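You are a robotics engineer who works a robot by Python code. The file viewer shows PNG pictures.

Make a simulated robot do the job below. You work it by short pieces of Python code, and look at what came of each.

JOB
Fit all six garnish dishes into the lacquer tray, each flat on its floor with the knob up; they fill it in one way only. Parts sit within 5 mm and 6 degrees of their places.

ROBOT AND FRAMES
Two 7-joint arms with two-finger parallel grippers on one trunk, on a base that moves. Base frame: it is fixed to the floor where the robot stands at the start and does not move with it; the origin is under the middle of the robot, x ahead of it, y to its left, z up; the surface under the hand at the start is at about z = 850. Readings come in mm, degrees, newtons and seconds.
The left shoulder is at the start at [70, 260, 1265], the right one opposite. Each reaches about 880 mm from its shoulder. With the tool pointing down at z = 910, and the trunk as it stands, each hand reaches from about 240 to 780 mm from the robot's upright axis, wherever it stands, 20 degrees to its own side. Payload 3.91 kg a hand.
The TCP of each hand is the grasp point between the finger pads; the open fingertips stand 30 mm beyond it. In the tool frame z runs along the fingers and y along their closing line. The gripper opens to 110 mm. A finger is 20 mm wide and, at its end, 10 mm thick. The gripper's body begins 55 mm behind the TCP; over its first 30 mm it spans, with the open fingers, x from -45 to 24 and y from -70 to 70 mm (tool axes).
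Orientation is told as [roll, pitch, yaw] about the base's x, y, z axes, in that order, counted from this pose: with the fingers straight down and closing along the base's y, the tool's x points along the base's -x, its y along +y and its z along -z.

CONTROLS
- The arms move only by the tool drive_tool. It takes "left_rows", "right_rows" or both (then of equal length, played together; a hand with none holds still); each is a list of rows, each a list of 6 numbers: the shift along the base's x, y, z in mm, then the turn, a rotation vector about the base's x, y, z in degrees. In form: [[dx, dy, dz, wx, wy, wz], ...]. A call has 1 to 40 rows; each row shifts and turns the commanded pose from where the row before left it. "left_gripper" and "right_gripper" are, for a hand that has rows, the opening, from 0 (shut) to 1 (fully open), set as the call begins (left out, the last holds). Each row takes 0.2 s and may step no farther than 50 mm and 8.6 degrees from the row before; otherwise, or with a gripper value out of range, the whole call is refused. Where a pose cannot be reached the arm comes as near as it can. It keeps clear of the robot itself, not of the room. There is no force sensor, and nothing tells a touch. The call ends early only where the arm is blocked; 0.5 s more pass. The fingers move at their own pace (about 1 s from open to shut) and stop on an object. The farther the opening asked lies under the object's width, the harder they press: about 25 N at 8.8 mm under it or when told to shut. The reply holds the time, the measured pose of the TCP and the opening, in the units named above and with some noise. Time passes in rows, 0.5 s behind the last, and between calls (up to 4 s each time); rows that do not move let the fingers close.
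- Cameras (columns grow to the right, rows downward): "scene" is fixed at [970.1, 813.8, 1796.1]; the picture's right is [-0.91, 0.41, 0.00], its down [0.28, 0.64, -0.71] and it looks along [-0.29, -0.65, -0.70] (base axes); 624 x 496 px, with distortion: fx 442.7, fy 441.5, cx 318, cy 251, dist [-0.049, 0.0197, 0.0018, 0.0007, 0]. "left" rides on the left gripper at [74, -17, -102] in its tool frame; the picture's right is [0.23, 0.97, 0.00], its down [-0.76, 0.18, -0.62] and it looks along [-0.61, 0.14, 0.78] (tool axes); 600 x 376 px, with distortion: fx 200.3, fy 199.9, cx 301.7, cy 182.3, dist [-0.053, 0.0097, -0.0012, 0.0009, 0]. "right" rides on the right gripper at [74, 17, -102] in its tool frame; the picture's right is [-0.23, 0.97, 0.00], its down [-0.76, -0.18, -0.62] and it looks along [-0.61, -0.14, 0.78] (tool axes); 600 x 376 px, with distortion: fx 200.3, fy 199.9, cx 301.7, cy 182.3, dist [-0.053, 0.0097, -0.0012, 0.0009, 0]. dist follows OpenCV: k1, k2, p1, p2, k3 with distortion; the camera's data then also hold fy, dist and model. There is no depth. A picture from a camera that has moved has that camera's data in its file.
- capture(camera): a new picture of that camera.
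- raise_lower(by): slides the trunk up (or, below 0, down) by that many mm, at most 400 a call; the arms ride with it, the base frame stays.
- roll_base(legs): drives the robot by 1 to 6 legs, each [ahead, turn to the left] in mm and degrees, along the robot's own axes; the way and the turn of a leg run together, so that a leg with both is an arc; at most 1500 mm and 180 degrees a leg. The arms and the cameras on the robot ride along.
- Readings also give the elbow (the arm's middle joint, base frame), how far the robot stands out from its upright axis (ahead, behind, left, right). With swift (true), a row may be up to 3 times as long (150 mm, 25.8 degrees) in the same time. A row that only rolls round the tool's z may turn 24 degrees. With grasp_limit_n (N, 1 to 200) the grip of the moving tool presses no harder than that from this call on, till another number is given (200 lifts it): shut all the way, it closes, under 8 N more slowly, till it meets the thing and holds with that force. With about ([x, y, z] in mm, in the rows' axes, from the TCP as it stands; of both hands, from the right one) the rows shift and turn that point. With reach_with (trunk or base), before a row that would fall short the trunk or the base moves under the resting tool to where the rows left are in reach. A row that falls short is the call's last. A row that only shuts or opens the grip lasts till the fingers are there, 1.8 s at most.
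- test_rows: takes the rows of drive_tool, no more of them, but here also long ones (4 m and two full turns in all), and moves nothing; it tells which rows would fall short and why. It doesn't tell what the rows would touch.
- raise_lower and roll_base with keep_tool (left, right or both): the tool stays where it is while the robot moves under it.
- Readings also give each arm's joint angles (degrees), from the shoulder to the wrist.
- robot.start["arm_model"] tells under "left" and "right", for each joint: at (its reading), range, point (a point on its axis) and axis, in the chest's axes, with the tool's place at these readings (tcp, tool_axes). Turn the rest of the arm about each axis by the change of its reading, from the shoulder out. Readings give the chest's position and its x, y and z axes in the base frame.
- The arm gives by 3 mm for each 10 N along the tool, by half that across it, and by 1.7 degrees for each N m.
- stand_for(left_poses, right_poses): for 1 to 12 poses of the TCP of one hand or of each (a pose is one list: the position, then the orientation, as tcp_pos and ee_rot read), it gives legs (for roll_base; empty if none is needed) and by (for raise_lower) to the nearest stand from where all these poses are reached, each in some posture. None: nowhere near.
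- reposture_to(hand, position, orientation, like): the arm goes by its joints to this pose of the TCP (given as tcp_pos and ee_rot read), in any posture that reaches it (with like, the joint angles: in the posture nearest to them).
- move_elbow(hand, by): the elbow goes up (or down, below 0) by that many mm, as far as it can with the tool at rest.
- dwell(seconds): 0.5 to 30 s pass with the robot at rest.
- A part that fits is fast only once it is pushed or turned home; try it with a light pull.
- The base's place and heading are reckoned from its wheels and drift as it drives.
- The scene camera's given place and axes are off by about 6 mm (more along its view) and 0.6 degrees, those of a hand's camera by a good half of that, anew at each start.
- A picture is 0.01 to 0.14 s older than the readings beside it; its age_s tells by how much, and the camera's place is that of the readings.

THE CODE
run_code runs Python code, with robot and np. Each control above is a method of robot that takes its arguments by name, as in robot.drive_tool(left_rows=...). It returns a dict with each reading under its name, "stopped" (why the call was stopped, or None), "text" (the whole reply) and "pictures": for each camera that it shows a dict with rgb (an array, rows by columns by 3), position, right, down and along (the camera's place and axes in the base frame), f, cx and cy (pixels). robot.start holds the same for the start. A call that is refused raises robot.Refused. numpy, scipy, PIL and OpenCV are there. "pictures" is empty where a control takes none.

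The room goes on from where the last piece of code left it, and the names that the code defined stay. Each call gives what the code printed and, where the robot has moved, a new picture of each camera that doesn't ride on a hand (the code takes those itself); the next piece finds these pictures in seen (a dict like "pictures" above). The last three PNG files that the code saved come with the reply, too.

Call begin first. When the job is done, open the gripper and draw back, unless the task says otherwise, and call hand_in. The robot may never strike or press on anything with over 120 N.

Request:
begin()

```text
The code runs in /workdir/runs/start0.
time: 0.0
left_tcp_pos: [407.1, 468.6, 1121.4]
left_ee_rot: [0.1, 0.0, 0.0]
left_grip_width: 110.1
left_joint angles: [-22.0, 132.6, 8.9, 119.7, -53.5, 24.5, 139.8]
left_elbow: [194.8, 535.7, 1494.1]
right_tcp_pos: [487.5, -352.1, 1098.0]
right_ee_rot: [0.0, 0.0, 0.0]
right_grip_width: 110.3
right_joint angles: [-49.0, 138.4, 44.0, 112.0, -64.1, 21.4, 153.2]
right_elbow: [309.8, -493.9, 1441.2]
trunk travel left (down, up): [-775.0, 165.0]
robot x, y, heading: [0.4, 2.4, 0.1]
stands out: [539.0, 284.0, 618.0, 577.0]
chest position: [-1.0, 0.3, 1264.7]
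chest axes: [[1.0, 0.0, -0.0001], [0.0, 1.0, 0.0], [0.0001, 0.0, 1.0]]
at 0 s; pictures: scene
```

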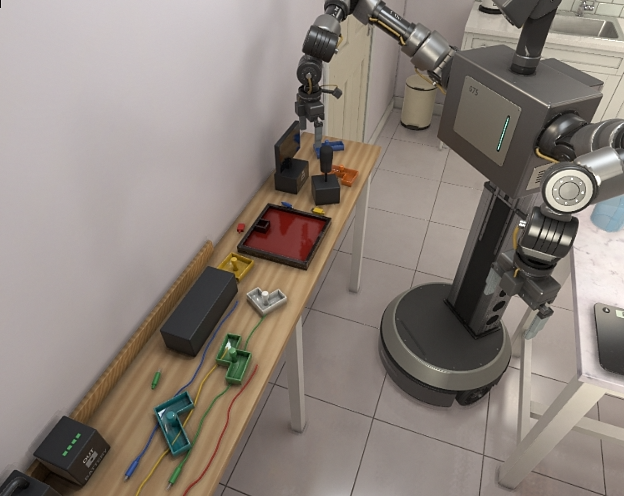

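```python
import numpy as np, cv2
from PIL import Image
print(robot.start.keys())
print(robot.start['text'])
print(robot.start['arm_model'])
s=robot.start['pictures']['scene']
print({k:v for k,v in s.items() if k!='rgb'})
def save(name,rgb,sc=1,box=None):
    im=Image.fromarray(rgb)
    if box: im=im.crop(box)
    if sc!=1: im=im.resize((int(im.width*sc),int(im.height*sc)),Image.BICUBIC)
    im.save(name)
save('scene.png',s['rgb'],3,(100,110,420,496))
l=robot.capture(camera='left');r=robot.capture(camera='right')
save('l.png',l['pictures']['left']['rgb'],2);save('r.png',r['pictures']['right']['rgb'],2)
print({k:v for k,v in l['pictures']['left'].items() if k!='rgb'})
```

```text
dict_keys(['stopped', 'text', 'time', 'left_tcp_pos', 'left_ee_rot', 'left_grip_width', 'left_joint angles', 'left_elbow', 'right_tcp_pos', 'right_ee_rot', 'right_grip_width', 'right_joint angles', 'right_elbow', 'trunk travel left (down, up)', 'robot x, y, heading', 'stands out', 'chest position', 'chest axes', 'pictures', 'arm_model'])
time: 0.0
left_tcp_pos: [407.1, 468.6, 1121.4]
left_ee_rot: [0.1, 0.0, 0.0]
left_grip_width: 110.1
left_joint angles: [-22.0, 132.6, 8.9, 119.7, -53.5, 24.5, 139.8]
left_elbow: [194.8, 535.7, 1494.1]
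right_tcp_pos: [487.5, -352.1, 1098.0]
right_ee_rot: [0.0, 0.0, 0.0]
right_grip_width: 110.3
right_joint angles: [-49.0, 138.4, 44.0, 112.0, -64.1, 21.4, 153.2]
right_elbow: [309.8, -493.9, 1441.2]
trunk travel left (down, up): [-775.0, 165.0]
robot x, y, heading: [0.4, 2.4, 0.1]
stands out: [539.0, 284.0, 618.0, 577.0]
chest position: [-1.0, 0.3, 1264.7]
chest axes: [[1.0, 0.0, -0.0001], [0.0, 1.0, 0.0], [0.0001, 0.0, 1.0]]
{'left': {'at': [-22.03, 132.65, 8.93, 119.65, -53.52, 24.49, 139.84], 'range': [[-66.0, 170.0], [-23.0, 147.0], [-147.0, 147.0], [2.0, 144.0], [-84.0, 84.0], [-115.0, 115.0], [-172.0, 172.0]], 'point': [[69.8, 187.7, 0.1], [69.8, 260.1, 0.1], [98.6, 343.6, 71.4], [195.7, 535.2, 229.6], [381.4, 447.7, 117.0], [406.0, 468.5, 46.4], [406.0, 468.5, -8.6]], 'axis': [[0.0, -1.0, 0.0], [0.9271, 0.0, -0.3749], [-0.254, -0.7355, -0.6281], [-0.1286, 0.6693, -0.7318], [-0.695, -0.5872, -0.415], [-0.6453, 0.7639, -0.0003], [-0.0005, -0.0001, 1.0]], 'slides': [False, False, False, False, False, False, False], 'tcp': [406.1, 468.5, -143.6], 'tool_axes': [[-1.0, -0.0006, -0.0005], [-0.0006, 1.0, 0.0001], [0.0005, 0.0001, -1.0]]}, 'right': {'at': [-49.0, 138.43, 43.96, 112.01, -64.05, 21.38, 153.19], 'range': [[-66.0, 170.0], [-23.0, 147.0], [-147.0, 147.0], [2.0, 144.0], [-84.0, 84.0], [-115.0, 115.0], [-172.0, 172.0]], 'point': [[69.8, -187.8, 0.1], [69.8, -260.2, 0.1], [133.9, -335.5, 55.8], [308.9, -495.2, 178.3], [461.9, -338.8, 95.1], [487.2, -351.6, 23.0], [487.2, -351.6, -32.0]], 'axis': [[0.0, -1.0, 0.0], [-0.6562, 0.0, 0.7546], [0.5645, -0.6636, 0.4909], [-0.095, 0.5385, 0.8373], [0.8306, -0.4207, 0.3648], [0.4518, 0.8921, 0.0001], [0.0004, -0.0001, -1.0]], 'slides': [False, False, False, False, False, False, False], 'tcp': [487.3, -351.6, -167.0], 'tool_axes':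 [[-1.0, 0.0008, -0.0004], [0.0008, 1.0, -0.0001], [0.0004, -0.0001, -1.0]]}}
{'position': array([ 970.1,  813.8, 1796.1]), 'right': array([-0.9134,  0.407 ,  0.    ]), 'down': array([ 0.2848,  0.639 , -0.7146]), 'along': array([-0.2909, -0.6527, -0.6996]), 'f': 442.7, 'cx': 318.0, 'cy': 251.0, 'fy': 441.5, 'dist': array([-0.049 ,  0.0197,  0.0018,  0.0007,  0.    ]), 'model': 'radial', 'age_s': 0.037}
{'position': array([ 332.2,  451.9, 1223.1]), 'right': array([-2.284e-01,  9.736e-01, -7.000e-04]), 'down': array([0.7609, 0.1789, 0.6238]), 'along': array([ 0.6074,  0.1419, -0.7816]), 'f': 200.3, 'cx': 301.7, 'cy': 182.3, 'fy': 199.9, 'dist': array([-0.053 ,  0.0097, -0.0012,  0.0009,  0.    ]), 'model': 'radial', 'age_s': 0.019}
at 0 s; pictures: scene.png, l.png, r.png
```

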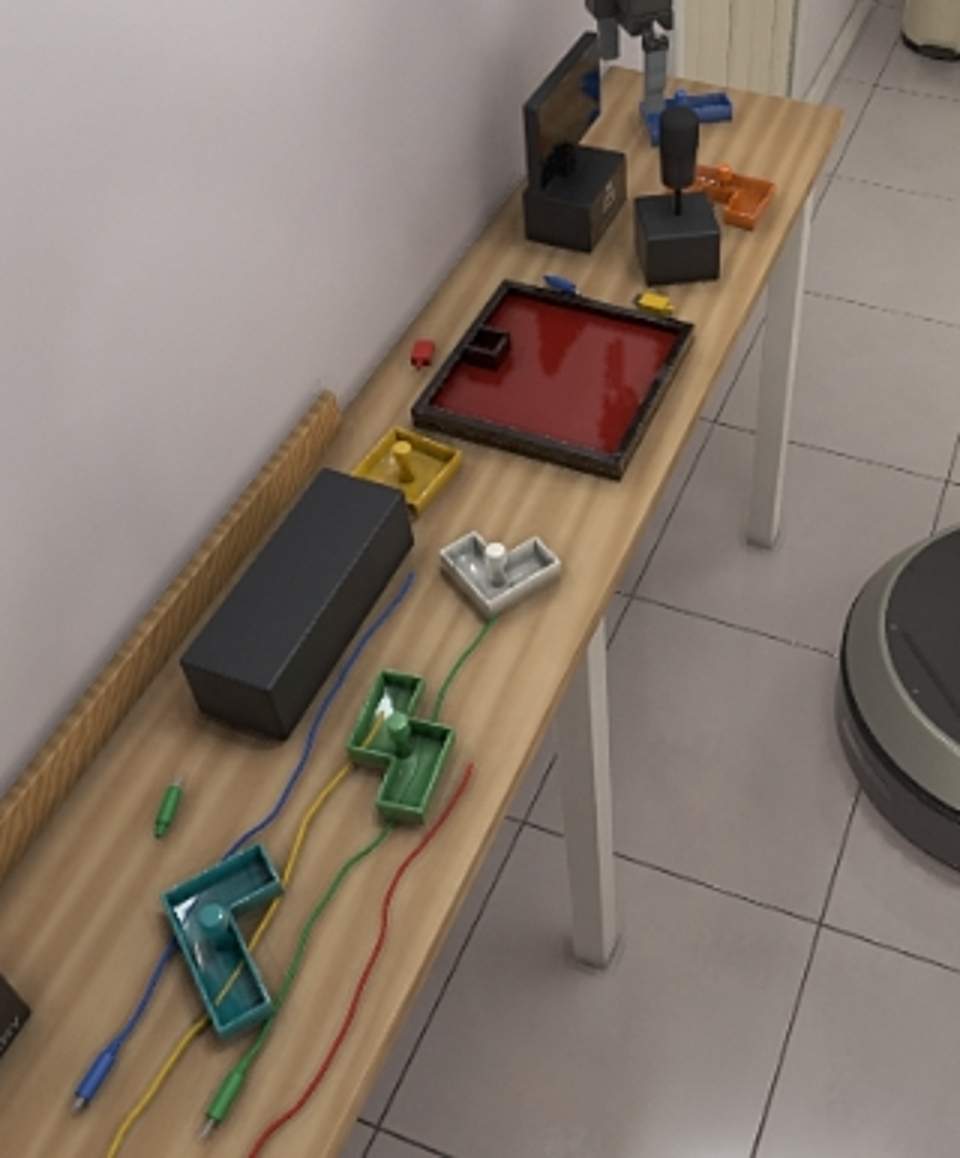

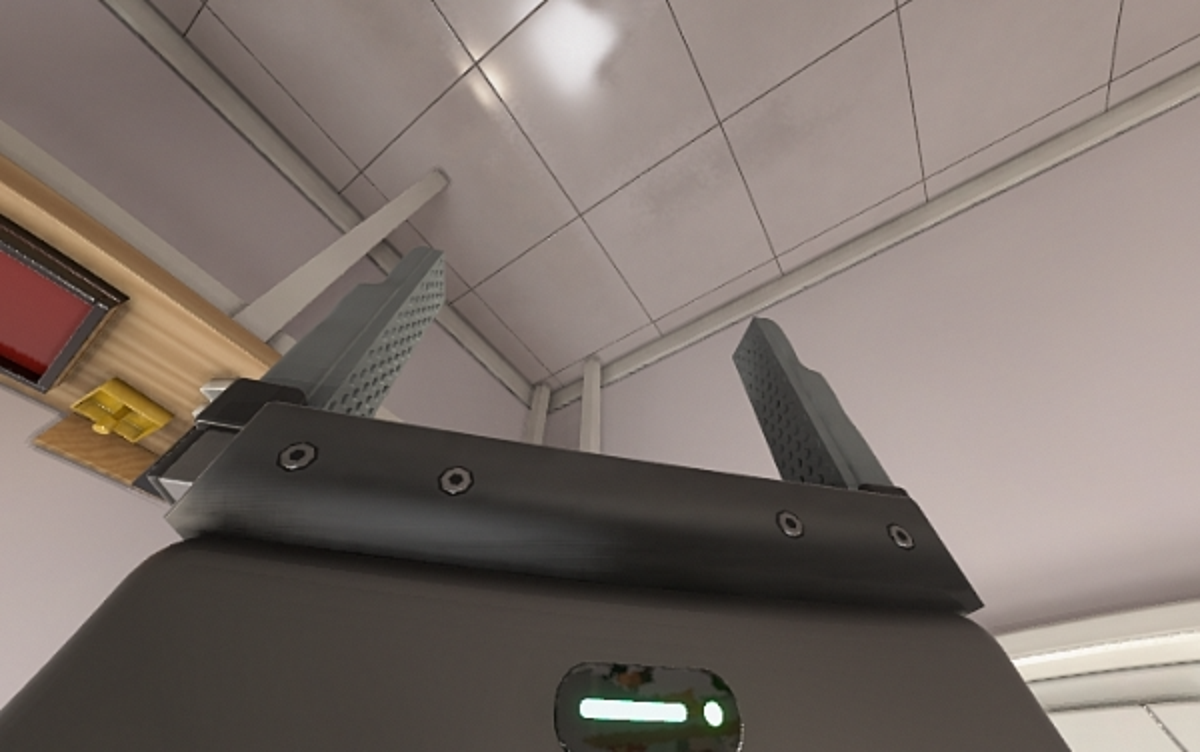

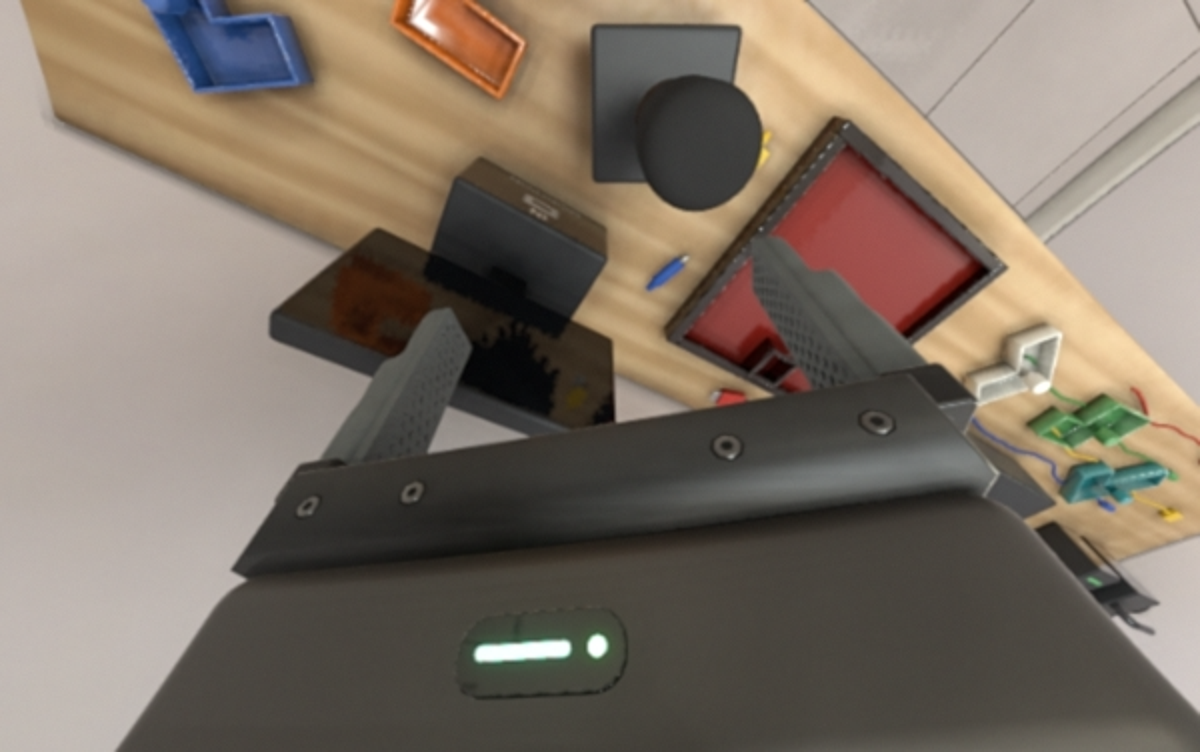

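```python
from scipy.spatial.transform import Rotation as Rot
def camK(p): return np.array([[p['f'],0,p['cx']],[0,p.get('fy',p['f']),p['cy']],[0,0,1.]])
def camR(p):
    R=np.array([p['right'],p['down'],p['along']],float)
    u,_,vt=np.linalg.svd(R); return u@vt
def proj(p,X):
    X=np.asarray(X,float); sh=X.shape[:-1]
    c=(X.reshape(-1,3)-p['position'])@camR(p).T
    z=np.maximum(c[:,2],1e-6)
    x=c[:,0]/z;y=c[:,1]/z
    k1,k2,p1,p2,k3=p['dist'];r2=x*x+y*y
    d=1+k1*r2+k2*r2**2+k3*r2**3
    xd=x*d+2*p1*x*y+p2*(r2+2*x*x); yd=y*d+p1*(r2+2*y*y)+2*p2*x*y
    uv=np.stack([p['f']*xd+p['cx'],p['fy']*yd+p['cy']],-1)
    uv[(c[:,2]<1)|(r2>5)]=-1e4
    return uv.reshape(sh+(2,))
def ray(p,uv):
    uv=np.asarray(uv,float).reshape(-1,1,2)
    n=cv2.undistortPointsIter(uv,camK(p),np.array(p['dist']),None,None,(cv2.TERM_CRITERIA_COUNT|cv2.TERM_CRITERIA_EPS,50,1e-9)).reshape(-1,2)
    d=np.c_[n,np.ones(len(n))]@camR(p)
    return d/np.linalg.norm(d,axis=1)[:,None]
def onz(p,uv,z):
    d=ray(p,uv);t=(z-p['position'][2])/d[:,2]
    return p['position']+d*t[:,None]
def ortho(p,x0,x1,y0,y1,z,sc=1.0,grid=50,name=None):
    # picture: up=+x, left=+y
    xs=np.arange(x1,x0,-1/sc);ys=np.arange(y1,y0,-1/sc)
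    X,Y=np.meshgrid(xs,ys,indexing='ij')
    uv=proj(p,np.stack([X,Y,np.full_like(X,z)],-1)).astype(np.float32)
    im=cv2.remap(p['rgb'],uv[...,0],uv[...,1],cv2.INTER_CUBIC)
    if grid:
        im=im.copy()
        for x in np.arange(np.ceil(x0/grid)*grid,x1,grid):
            r_=int(round((x1-x)*sc)); 
            cv2.putText(im,str(int(x)),(0,r_),0,0.4,(255,255,0),1)
            for y in np.arange(np.ceil(y0/grid)*grid,y1,grid):
                c_=int(round((y1-y)*sc)); cv2.drawMarker(im,(c_,r_),(0,255,255),cv2.MARKER_CROSS,5,1)
        for y in np.arange(np.ceil(y0/grid)*grid,y1,grid):
            c_=int(round((y1-y)*sc)); cv2.putText(im,str(int(y)),(c_,12),0,0.4,(255,255,0),1)
    if name: Image.fromarray(im).save(name)
    return im
ortho(s,150,1150,-900,800,860,0.9,100,'o.png')
for n,uv in dict(tray1=(269,204),tray2=(331,218),tray3=(307,268),tray4=(238,248),yellow=(234,262),white=(265,296),green=(233,353),teal=(171,416),orange=(341,169),blue=(328,143)).items():
    print(n,onz(s,uv,870).round())
```

```text
tray1 [[ 643. -324.  870.]]
tray2 [[ 484. -173.  870.]]
tray3 [[642.   1. 870.]]
tray4 [[ 800. -160.  870.]]
yellow [[ 828. -108.  870.]]
white [[787.  51. 870.]]
green [[918. 190. 870.]]
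teal [[1088.  290.  870.]]
orange [[ 330. -413.  870.]]
blue [[ 296. -601.  870.]]
at 0 s; pictures: o.png
```

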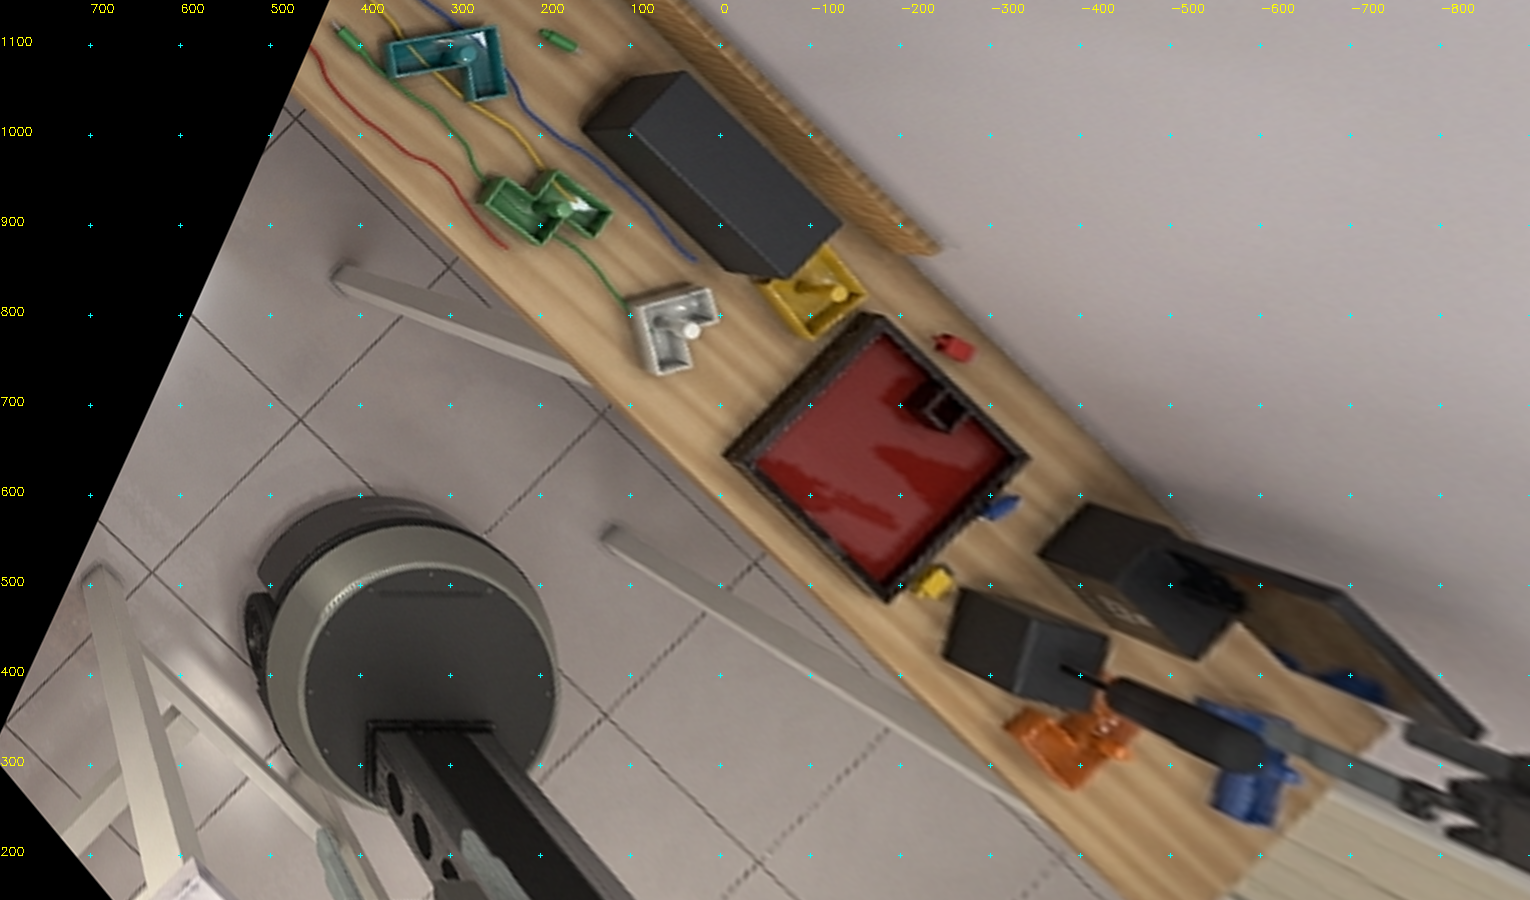

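```python
save('scene.png',s['rgb'],3,(324,100,624,496))
for n,uv,z in [('wleg',(508,486),0),('wleg2',(528,420),0),('leg1',(298,430),0),('leg2',(355,291),0),('wcorner',(582,378),850),('wcorner',(582,378),750),('wcorner',(582,378),950),('wedge',(572,225),850),('wedge2',(624,392),850),('cup',(606,228),850),('bin',(415,128),0)]:
    print(n,onz(s,uv,z).round())
ortho(s,-600,1400,-900,1100,0,0.5,200,'o.png');
```

```text
wleg [[ 85. 599.   0.]]
wleg2 [[-170.  429.    0.]]
leg1 [[729.  69.   0.]]
leg2 [[ 168. -504.    0.]]
wcorner [[177. 585. 850.]]
wcorner [[ 93. 561. 750.]]
wcorner [[261. 609. 950.]]
wedge [[-239.  159.  850.]]
wedge2 [[115. 653. 850.]]
cup [[-333.  216.  850.]]
bin [[-1089. -1858.     0.]]
at 0 s; pictures: scene.png, o.png
```

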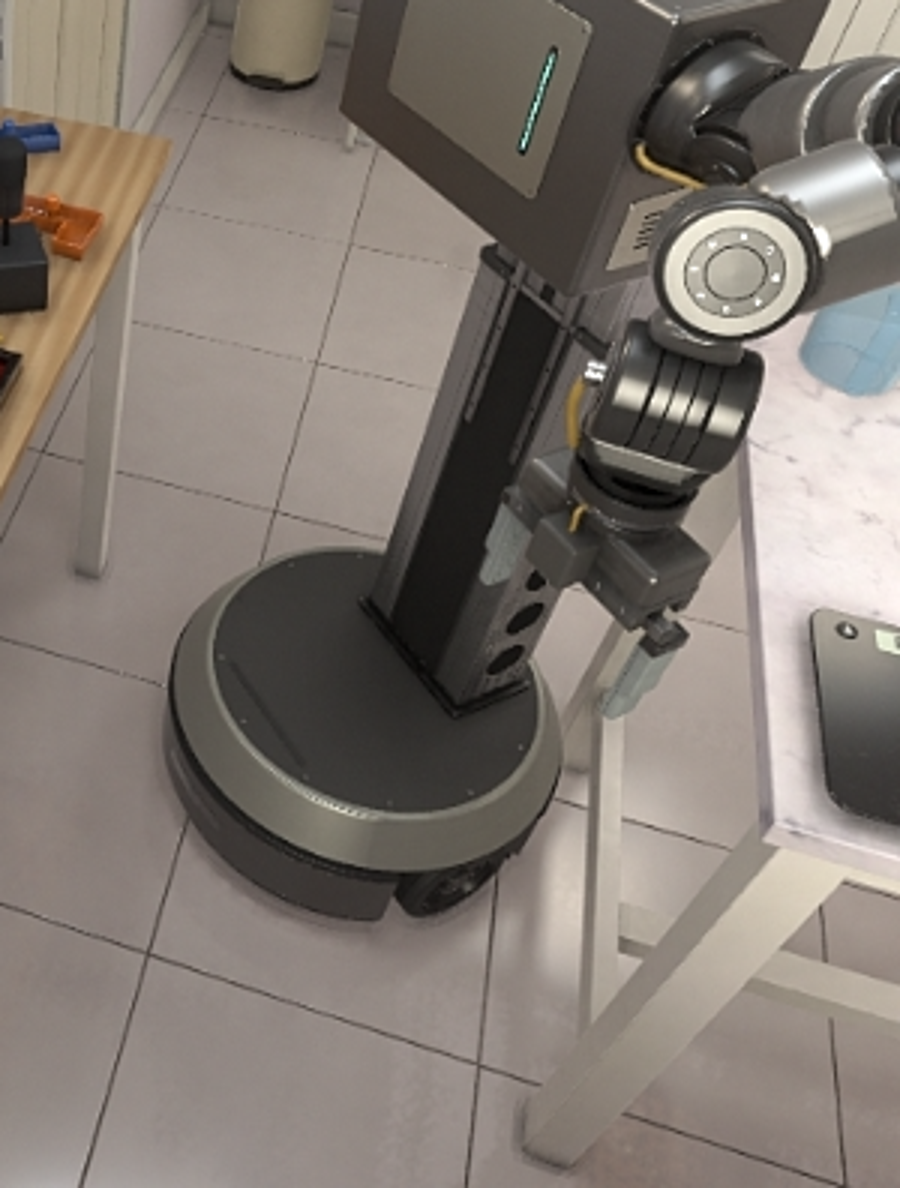

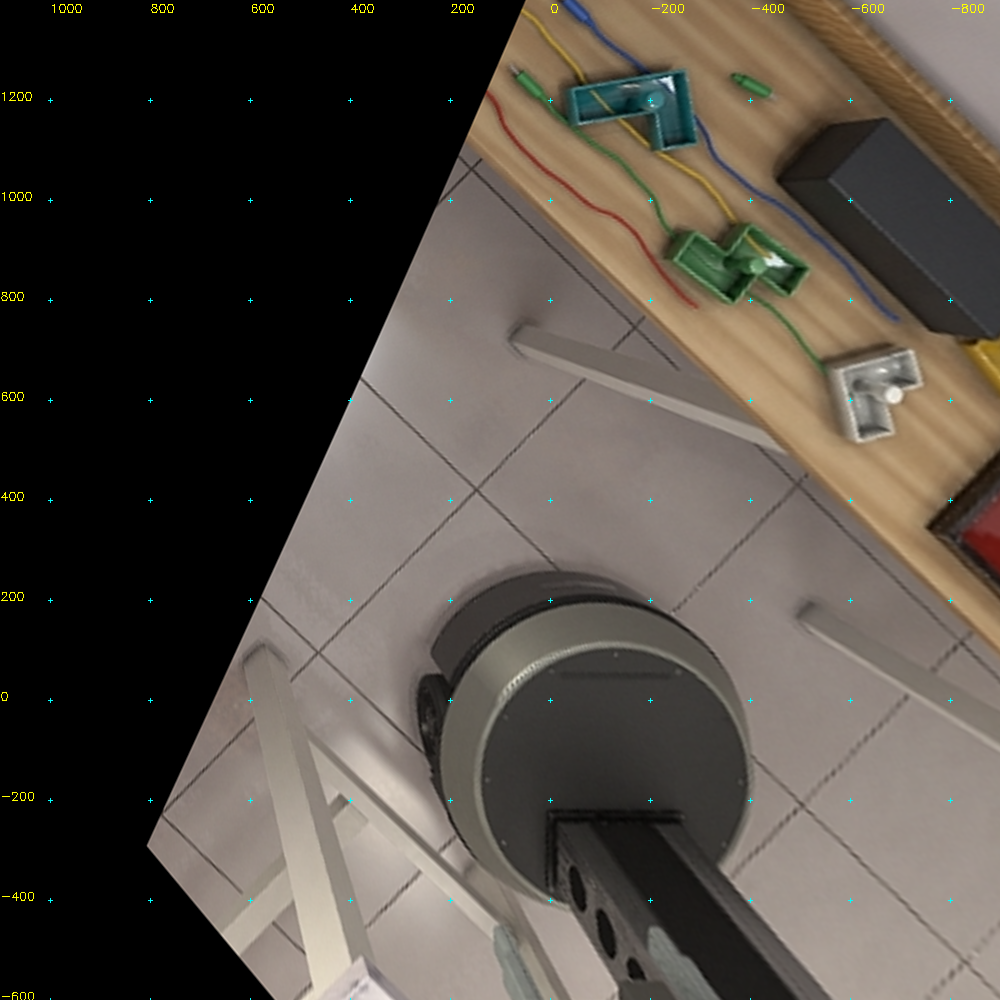

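```python
last=dict(robot.start)
def upd(r):
    global last
    for k,v in r.items():
        if k not in('pictures',): last[k]=v
    return r
def show(r=None):
    r=r or last
    for k in ['stopped','time','left_tcp_pos','left_ee_rot','left_grip_width','left_joint angles','left_elbow','right_tcp_pos','right_ee_rot','right_grip_width','right_joint angles','right_elbow','robot x, y, heading','stands out','chest position']:
        if k in r: print(k,r[k])
r=upd(robot.drive_tool(left_rows=[[-4,-15,8,0,0,0]]*10,right_rows=[[-11,5,10,0,0,0]]*10))
print(r['text']); print(r['pictures'].keys())
```

```text
time: 3.6
left_tcp_pos: [366.0, 319.9, 1199.7]
left_ee_rot: [0.1, 0.0, 0.0]
left_grip_width: 110.1
left_joint angles: [-22.3, 137.5, 41.4, 135.3, -61.2, 34.8, 171.0]
left_elbow: [201.8, 501.8, 1525.9]
right_tcp_pos: [380.2, -303.5, 1197.7]
right_ee_rot: [0.1, 0.4, 0.3]
right_grip_width: 110.3
right_joint angles: [-19.5, 146.3, 31.6, 133.2, -48.7, 34.6, 172.2]
right_elbow: [202.8, -458.4, 1559.9]
left joints allow a turn about the tool's z of: [340.0, 0.0]
right joints allow a turn about the tool's z of: [0.0, -340.0]
trunk travel left (down, up): [-775.0, 165.0]
robot x, y, heading: [0.4, 2.4, 0.1]
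stands out: [427.0, 284.0, 580.0, 537.0]
chest position: [1.5, 0.2, 1265.2]
chest axes: [[1.0, 0.0, -0.0004], [0.0, 1.0, 0.0007], [0.0004, -0.0007, 1.0]]
dict_keys([])
at 4 s; pictures: scene
```

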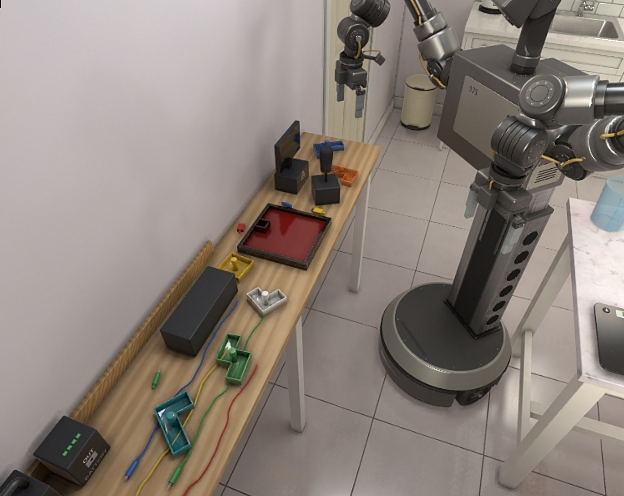

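```python
scene0=seen['scene']
r=upd(robot.roll_base(legs=[[0,36],[335,0],[0,-79]]))
print(r['text'])
```

```text
time: 11.1
left_tcp_pos: [751.4, 170.2, 1200.1]
left_ee_rot: [0.0, 0.1, -44.2]
left_grip_width: 110.1
left_joint angles: [-22.2, 137.7, 41.3, 135.2, -61.2, 35.0, 171.0]
left_elbow: [761.2, 411.7, 1526.1]
right_tcp_pos: [325.5, -285.2, 1198.2]
right_ee_rot: [0.3, 0.3, -43.8]
right_grip_width: 110.3
right_joint angles: [-19.0, 146.7, 30.7, 133.2, -47.7, 34.7, 172.2]
right_elbow: [92.4, -270.6, 1560.2]
trunk travel left (down, up): [-774.0, 166.0]
robot x, y, heading: [267.0, 197.1, -44.1]
stands out: [426.0, 284.0, 581.0, 533.0]
chest position: [265.0, 196.8, 1265.3]
chest axes: [[0.7168, -0.6973, 0.0], [0.6973, 0.7168, -0.0003], [0.0002, 0.0002, 1.0]]
at 11 s; pictures: scene
```

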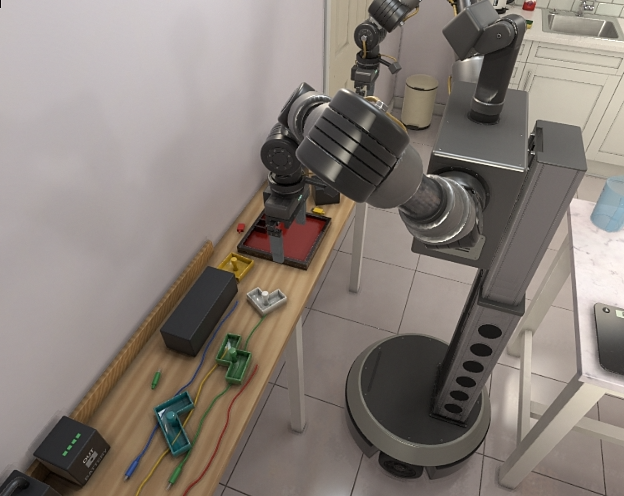

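```python
W0=np.array([267.0,197.1,0]); WH=-44.1
RW=Rot.from_euler('z',WH,degrees=True).as_matrix()
R0=np.diag([-1.,1,-1])
def toW(p): return (np.asarray(p,float)-W0)@RW
def frW(p): return np.asarray(p,float)@RW.T+W0
def picW(p):
    q=dict(p); q['position']=toW(p['position'])
    for k in('right','down','along'): q[k]=np.asarray(p[k],float)@RW
    return q
def pose(h,r=None):
    r=r or last
    return toW(r[h+'_tcp_pos']), RW.T@Rot.from_euler('xyz',r[h+'_ee_rot'],degrees=True).as_matrix()@R0
def Rt(yaw=0,pitch=0,roll=0):
    return Rot.from_euler('xyz',[roll,pitch,yaw],degrees=True).as_matrix()@R0
def eul(R): return Rot.from_matrix(R@R0).as_euler('xyz',degrees=True)
def st(h=None):
    for hh in ([h] if h else ['left','right']):
        p,R=pose(hh); print(hh,'p',p.round(1),'rpy',eul(R).round(1),'grip',last[hh+'_grip_width'],'q',last[hh+'_joint angles'],'elb',toW(last[hh+'_elbow']).round(),'stopped',last.get('stopped'))
shots={}
def cap(h,name=None,sc=2,key=None):
    r=upd(robot.capture(camera=h)); p=picW(r['pictures'][h])
    if h!='scene': p['tcp'],p['Rtool']=pose(h,r); p['hand']=h; p['grip']=r[h+'_grip_width']
    if name: save(name,p['rgb'],sc)
    if key: shots[key]=p
    return p
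for i in range(5):
    pl=cap('left'); print(last['time'],pl['tcp'].round(2),eul(pl['Rtool']).round(2),pl['position'].round(2),pl['along'].round(4),last['robot x, y, heading'])
pl=cap('left','l.png');pr=cap('right','r.png')
st()
sW=picW(scene0)
ortho(sW,300,800,-750,850,855,1,100,'o.png');
```

```text
Traceback (most recent call last):
  File "code6", line 28, in <module>
    pl=cap('left'); print(last['time'],pl['tcp'].round(2),eul(pl['Rtool']).round(2),pl['position'].round(2),pl['along'].round(4),last['robot x, y, heading'])
  File "code6", line 23, in cap
    if h!='scene': p['tcp'],p['Rtool']=pose(h,r); p['hand']=h; p['grip']=r[h+'_grip_width']
                                       ~~~~^^^^^
  File "code6", line 13, in pose
    return toW(r[h+'_tcp_pos']), RW.T@Rot.from_euler('xyz',r[h+'_ee_rot'],degrees=True).as_matrix()@R0
               ~^^^^^^^^^^^^^^
KeyError: 'left_tcp_pos'
at 11 s; pictures: none, as the robot has not moved
```

```python
r=robot.capture(camera='left'); print(r.keys(), r['text'])
for i in range(5):
    r=upd(robot.dwell(seconds=0.5)); p=picW(robot.capture(camera='left')['pictures']['left'])
    print(r['time'],pose('left')[0].round(2),eul(pose('left')[1]).round(2),p['position'].round(2),p['along'].round(4),r['robot x, y, heading'])
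```

```text
dict_keys(['stopped', 'text', 'taken', 'pictures']) taken
11.6 [ 366.51  317.85 1200.1 ] [0. 0. 0.] [ 291.35  300.86 1301.4 ] [ 0.6067  0.1407 -0.7824] [267.0, 197.0, -44.1]
12.1 [ 366.51  317.71 1200.1 ] [0. 0. 0.] [ 291.42  300.79 1301.4 ] [ 0.6067  0.1409 -0.7824] [267.0, 197.0, -44.1]
12.6 [ 366.58  317.64 1200.1 ] [0. 0. 0.] [ 291.42  300.65 1301.4 ] [ 0.6066  0.1408 -0.7824] [267.0, 197.0, -44.1]
13.2 [ 366.58  317.64 1200.1 ] [0. 0. 0.] [ 291.42  300.65 1301.4 ] [ 0.6066  0.1407 -0.7824] [267.0, 197.1, -44.1]
13.7 [ 366.58  317.64 1200.1 ] [0. 0. 0.] [ 291.49  300.72 1301.4 ] [ 0.6066  0.1408 -0.7824] [267.0, 197.1, -44.1]
at 14 s; pictures: scene
```

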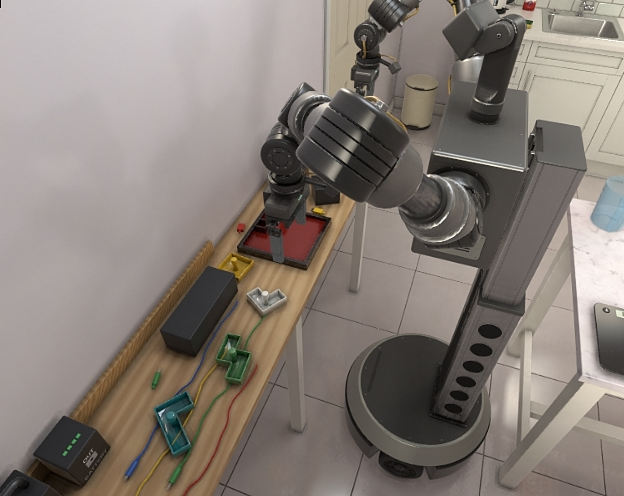

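```python
def cap(h,name=None,sc=2,key=None):
    r=robot.capture(camera=h); p=picW(r['pictures'][h])
    if h!='scene': p['tcp'],p['Rtool']=pose(h); p['hand']=h; p['grip']=last[h+'_grip_width']
    if name: save(name,p['rgb'],sc)
    if key: shots[key]=p
    return p
pl=cap('left','l.png',key='l0');pr=cap('right','r.png',key='r0')
st()
sW=picW(scene0)
ortho(sW,300,800,-750,850,855,1,100,'o.png');
for p in (pl,pr):
    print(p['Rtool'].T@(p['position']-p['tcp']), (camR(p)@p['Rtool']).round(4))
```

```text
left p [ 366.6  317.6 1200.1] rpy [0. 0. 0.] grip 110.1 q [-22.2, 137.7, 41.3, 135.2, -61.1, 35.0, 171.0] elb [ 204.  499. 1528.] stopped None
right p [ 377.9 -305.7 1198. ] rpy [0.3 0.3 0.3] grip 110.3 q [-19.0, 146.7, 30.7, 133.2, -47.7, 34.7, 172.2] elb [ 197. -455. 1565.] stopped None
[  75.08700091  -16.9246062  -101.3       ] [[ 2.264e-01  9.740e-01  1.000e-04]
 [-7.621e-01  1.772e-01 -6.227e-01]
 [-6.066e-01  1.409e-01  7.824e-01]]
[  74.79041354   17.86329905 -102.31767487] [[-0.2282  0.9736  0.0011]
 [-0.7609 -0.1776 -0.624 ]
 [-0.6074 -0.1432  0.7814]]
at 14 s; pictures: l.png, r.png, o.png
```

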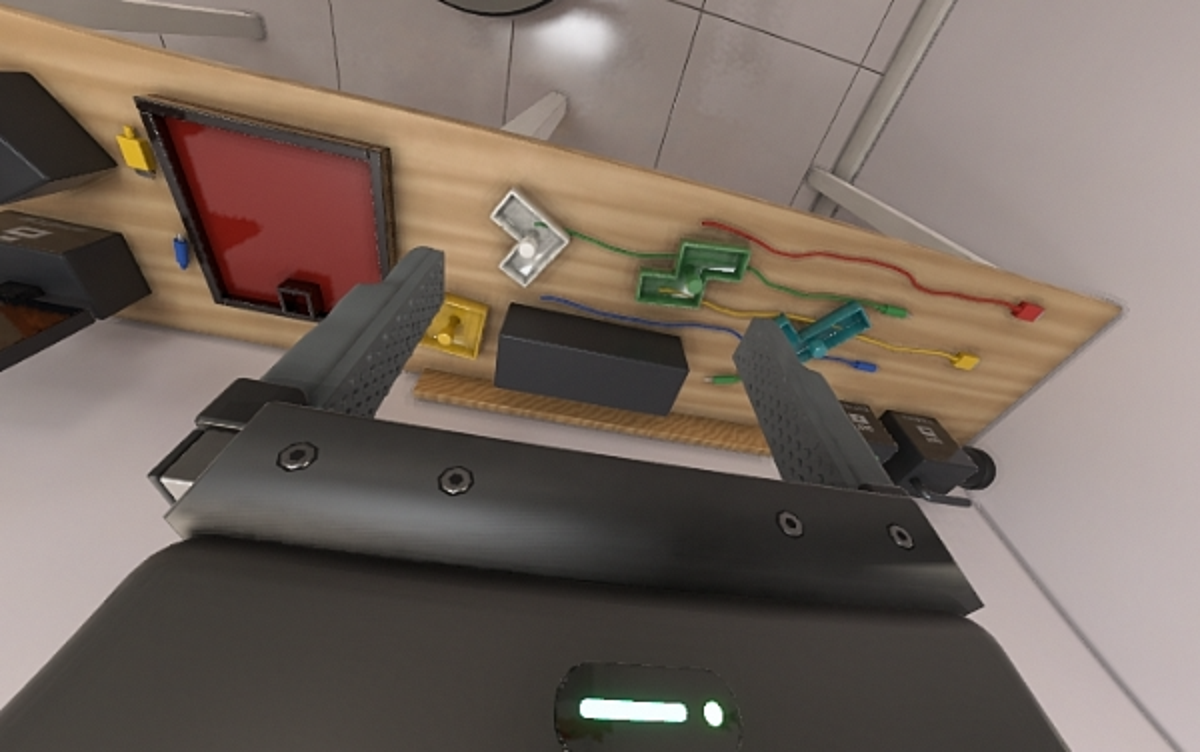

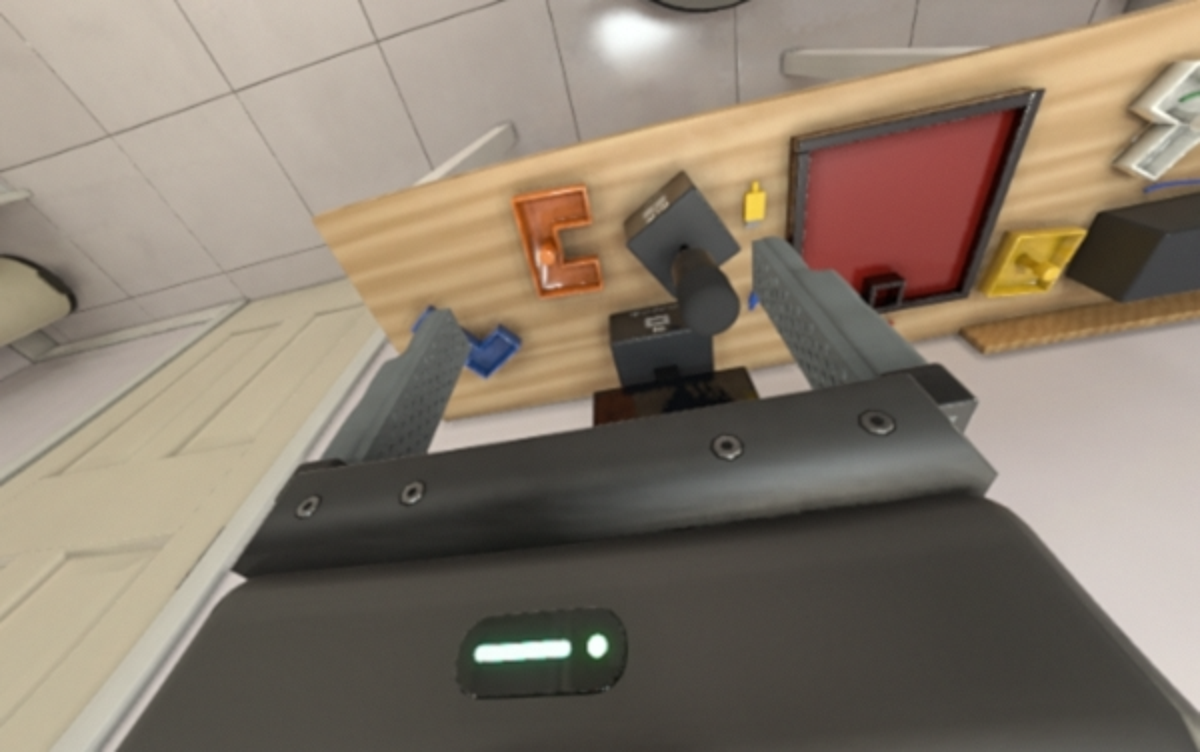

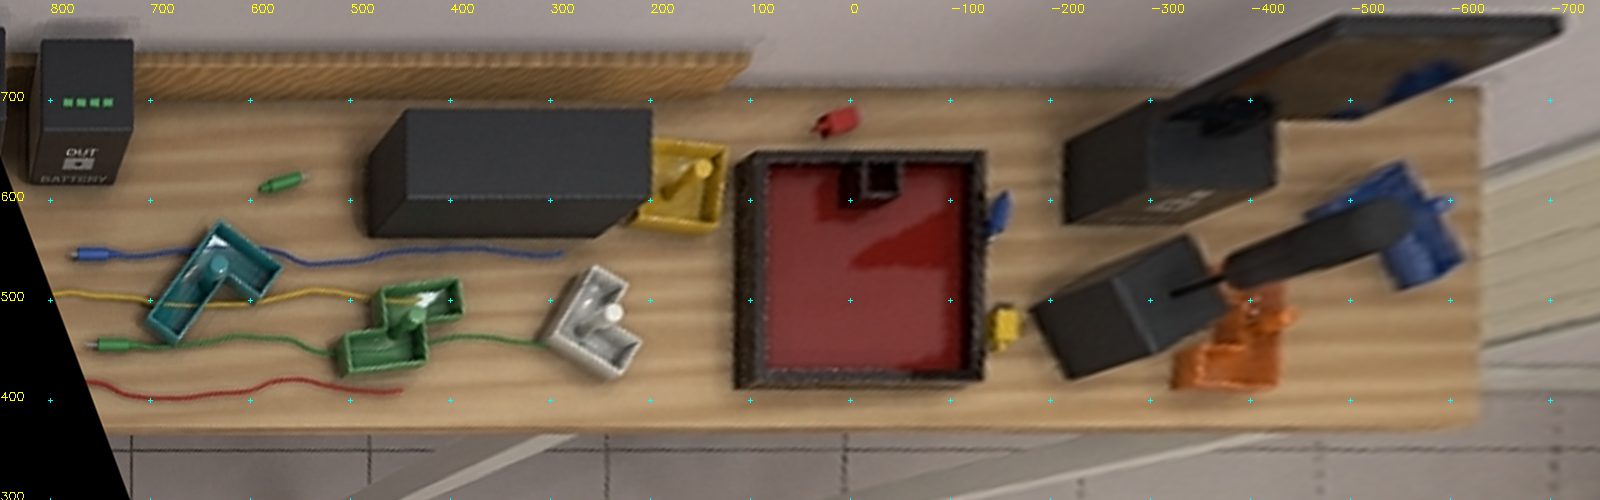

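```python
def mkrows(p0,Ra,p1,Rb,step=30,astep=7,rv=None,nmin=1):
    d=np.asarray(p1,float)-p0
    if rv is None: rv=Rot.from_matrix(Rb@Ra.T).as_rotvec(degrees=True)
    n=int(max(nmin,np.ceil(np.linalg.norm(d)/step),np.ceil(np.linalg.norm(rv)/astep)))
    return [list(np.r_[RW@d/n,RW@rv/n])]*n
def drive(h,rows,grip=None,**kw):
    for i in range(0,len(rows),40):
        a={h+'_rows':[[float(x) for x in r_] for r_ in rows[i:i+40]]}
        if grip is not None: a[h+'_gripper']=float(grip)
        r=upd(robot.drive_tool(**a,**kw))
        if r['stopped']: print('STOPPED',r['stopped']); print(r['text']); break
    return r
def test(h,rows):
    r=robot.test_rows(**{h+'_rows':[[float(x) for x in r_] for r_ in rows]}); return r
def mv(h,p=None,R=None,step=30,astep=7,grip=None,rv=None,fix=0,**kw):
    p0,Ra=pose(h)
    if p is None: p=p0
    if R is None: R=Ra
    r=drive(h,mkrows(p0,Ra,p,R,step,astep,rv),grip,**kw)
    for i in range(fix):
        if r['stopped']: break
        p0,Ra=pose(h)
        if np.linalg.norm(p0-p)<0.35 and Rot.from_matrix(R@Ra.T).magnitude()<np.radians(0.2): break
        r=drive(h,mkrows(p0,Ra,p,R,step,astep))
    return r
p0,Ra=pose('left'); print(test('left',mkrows(p0,Ra,[520,300,1010],Rt(0)))['text'])
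p0,Ra=pose('right'); print(test('right',mkrows(p0,Ra,[520,-500,1198],Rt(0))+mkrows(np.array([520,-500,1198]),Ra,[520,-520,1050],Ra))['text'])
# heights of the tall things
def tri(obs):
    A=np.zeros((3,3));b=np.zeros(3)
    for p,uv in obs:
        d=ray(p,uv)[0];M=np.eye(3)-np.outer(d,d);A+=M;b+=M@p['position']
    X=np.linalg.solve(A,b)
    return X,[ (proj(p,X)-uv).round(1) for p,uv in obs]
r_start=picW(r0_['pictures']['right']) if 'r0_' in globals() else None
print('mic',tri([(sW,(326,146)),(pr,(357,156))]))
print('knob white',tri([(sW,(265.3,293.7)),(pl,(263,124.5))]))
print('knob yellow',tri([(sW,(233.7,259.3)),(pl,(222,170)),(pr,(525,136))]))
print('tray c',tri([(sW,(331,218)),(pl,(67,48.5)),(pr,(395.5,68.5))]))
print('box c',tri([(sW,(160,330.5)),(pl,(334.5,207))]))
```

```text
every row is in reach
every row is in reach
mic (array([ 474.0082827 , -242.65833612, 1048.37365419]), [array([1.2, 1. ]), array([0.4, 3.3])])
knob white (array([475.80812745, 257.23650361, 881.5109482 ]), [array([-0.8, -0.5]), array([ 0.2, -1.1])])
knob yellow (array([608.6755251 , 175.39017711, 891.80733264]), [array([ 0.7, -1. ]), array([ 2., -2.]), array([-0.4,  2.4])])
tray c (array([ 410.92569585, -123.11781505,  866.68625892]), [array([ 1.6, -0.6]), array([ 2.6, -1.1]), array([0.3, 3.8])])
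box c (array([650.43629538, 476.43409181, 917.02266004]), [array([-0.6, -0.7]), array([ 0.3, -0.7])])
at 14 s; pictures: scene
```

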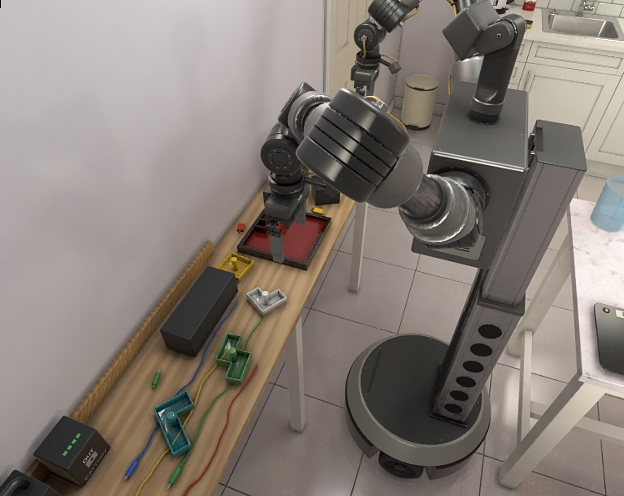

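```python
mv('left',[500,260,1000],Rt(0)); st('left')
pl=cap('left','l.png',key='l1')
mv('right',[490,-490,1198],Rt(0)); mv('right',[490,-490,1040],Rt(0)); st('right')
pr=cap('right','r.png',key='r1')
```

```text
left p [ 493.1  262.5 1007.9] rpy [ 0.1  0.1 -0. ] grip 110.1 q [-66.4, 147.2, 52.9, 112.0, -61.0, 9.8, 165.2] elb [ 381.  445. 1380.] stopped None
right p [ 490.6 -491.4 1037.2] rpy [ 0.2 -0.2 -0. ] grip 110.3 q [-48.3, 130.6, 24.9, 99.8, -55.2, 20.3, 131.7] elb [ 278. -542. 1414.] stopped None
at 20 s; pictures: scene, l.png, r.png
```

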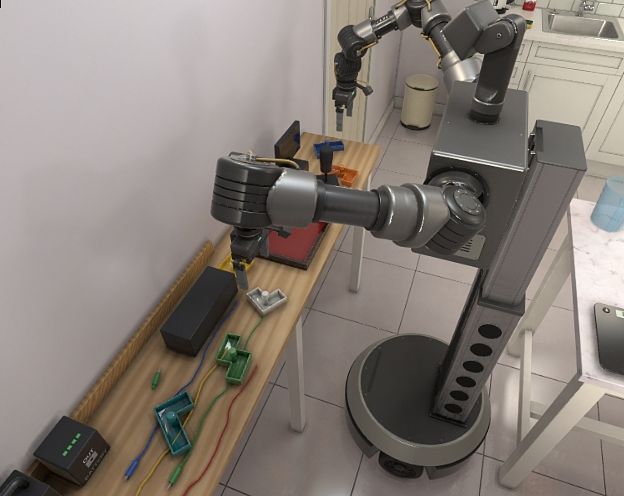

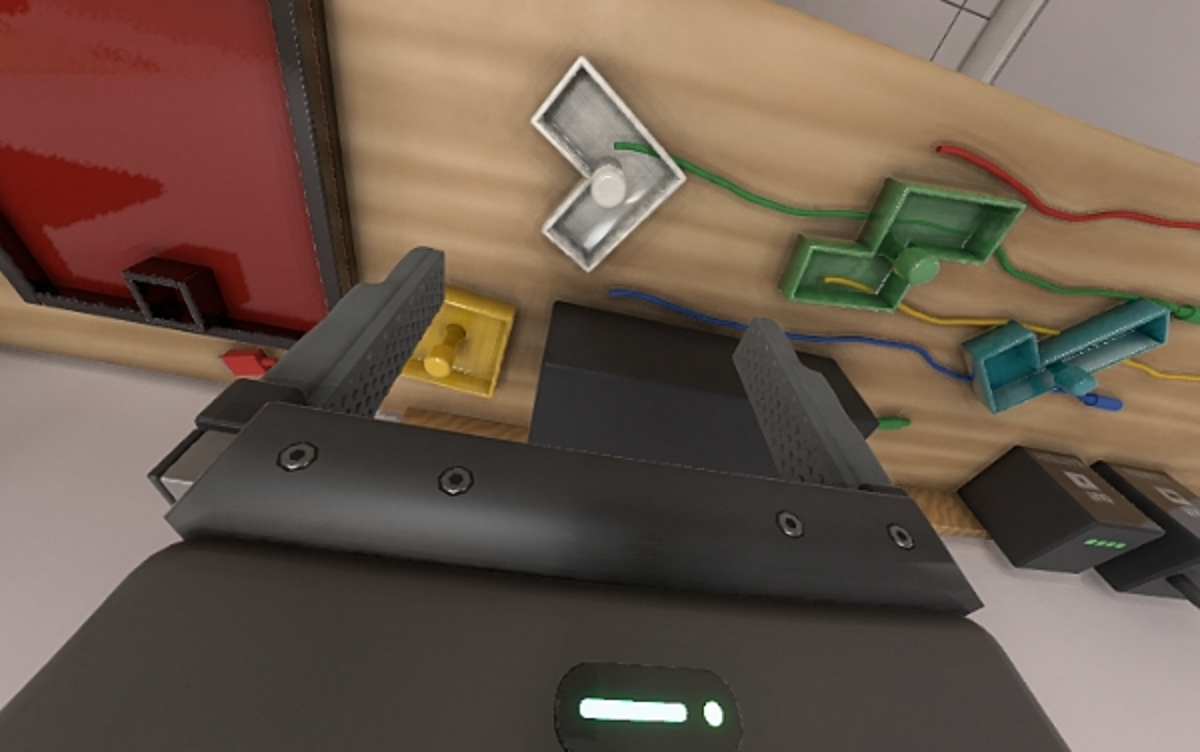

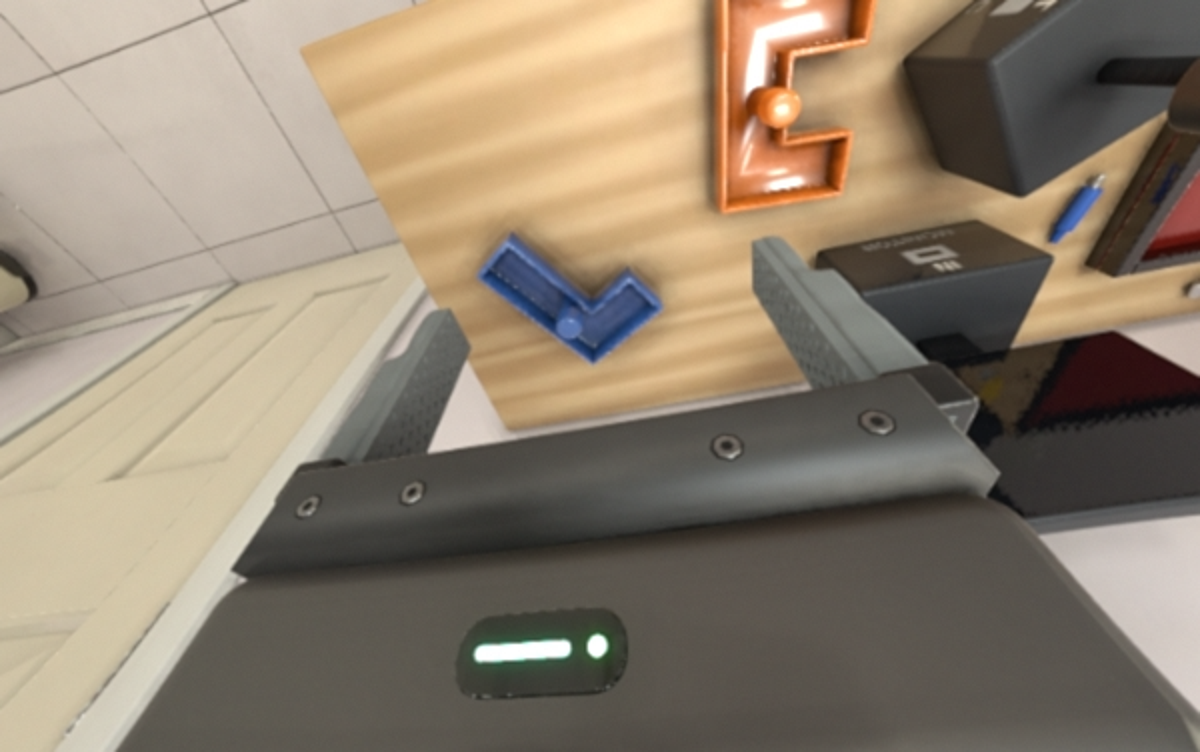

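```python
ortho(pl,380,700,-50,750,865,2,50,'o1.png'); ortho(pr,380,700,-650,-250,865,2.5,50,'o2.png');
AM=robot.start['arm_model']
def fk(h,q,full=False):
    m=AM[h];R=np.eye(3);t=np.zeros(3);pts=[]
    for i in range(7):
        a=np.array(m['axis'][i]);a=a/np.linalg.norm(a);p=np.array(m['point'][i])
        pts.append(R@p+t)
        Ri=Rot.from_rotvec(a*np.radians(q[i]-m['at'][i])).as_matrix()
        t=t+R@(p-Ri@p);R=R@Ri
    P=R@np.array(m['tcp'])+t; RR=R@np.array(m['tool_axes']).T
    return (P,RR,np.array(pts)) if full else (P,RR)
for h in('left','right'):
    P,RR=fk(h,last[h+'_joint angles']); print(P+toW(last['chest position']),eul(RR),pose(h)[0])
print(last['text'])
```

```text
[ 492.30067707  263.18224975 1008.42052751] [ 0.05544794 -0.01334966  0.02101382] [ 492.0211177   262.77242957 1008.2       ]
[ 490.93130425 -489.99873734 1039.02935992] [ 0.13937157 -0.22755196 -0.04546646] [ 490.64076817 -491.35759545 1037.2       ]
time: 20.0
left_tcp_pos: [803.2, 43.4, 1008.2]
left_ee_rot: [0.0, 0.0, -44.2]
left_grip_width: 110.1
left_joint angles: [-66.3, 147.0, 52.8, 112.2, -61.0, 9.7, 165.2]
left_elbow: [846.8, 251.7, 1379.9]
right_tcp_pos: [277.4, -497.2, 1037.2]
right_ee_rot: [0.2, -0.2, -44.1]
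right_grip_width: 110.3
right_joint angles: [-48.3, 130.6, 24.9, 99.8, -55.2, 20.3, 131.7]
right_elbow: [89.7, -385.3, 1413.6]
right joints allow a turn about the tool's z of: [40.0, -310.0]
trunk travel left (down, up): [-774.0, 166.0]
robot x, y, heading: [267.0, 197.1, -44.1]
stands out: [545.0, 284.0, 524.0, 621.0]
chest position: [265.0, 195.7, 1264.7]
chest axes: [[0.7171, -0.6969, -0.0001], [0.6969, 0.7171, 0.0], [0.0, -0.0001, 1.0]]
at 20 s; pictures: o1.png, o2.png
```

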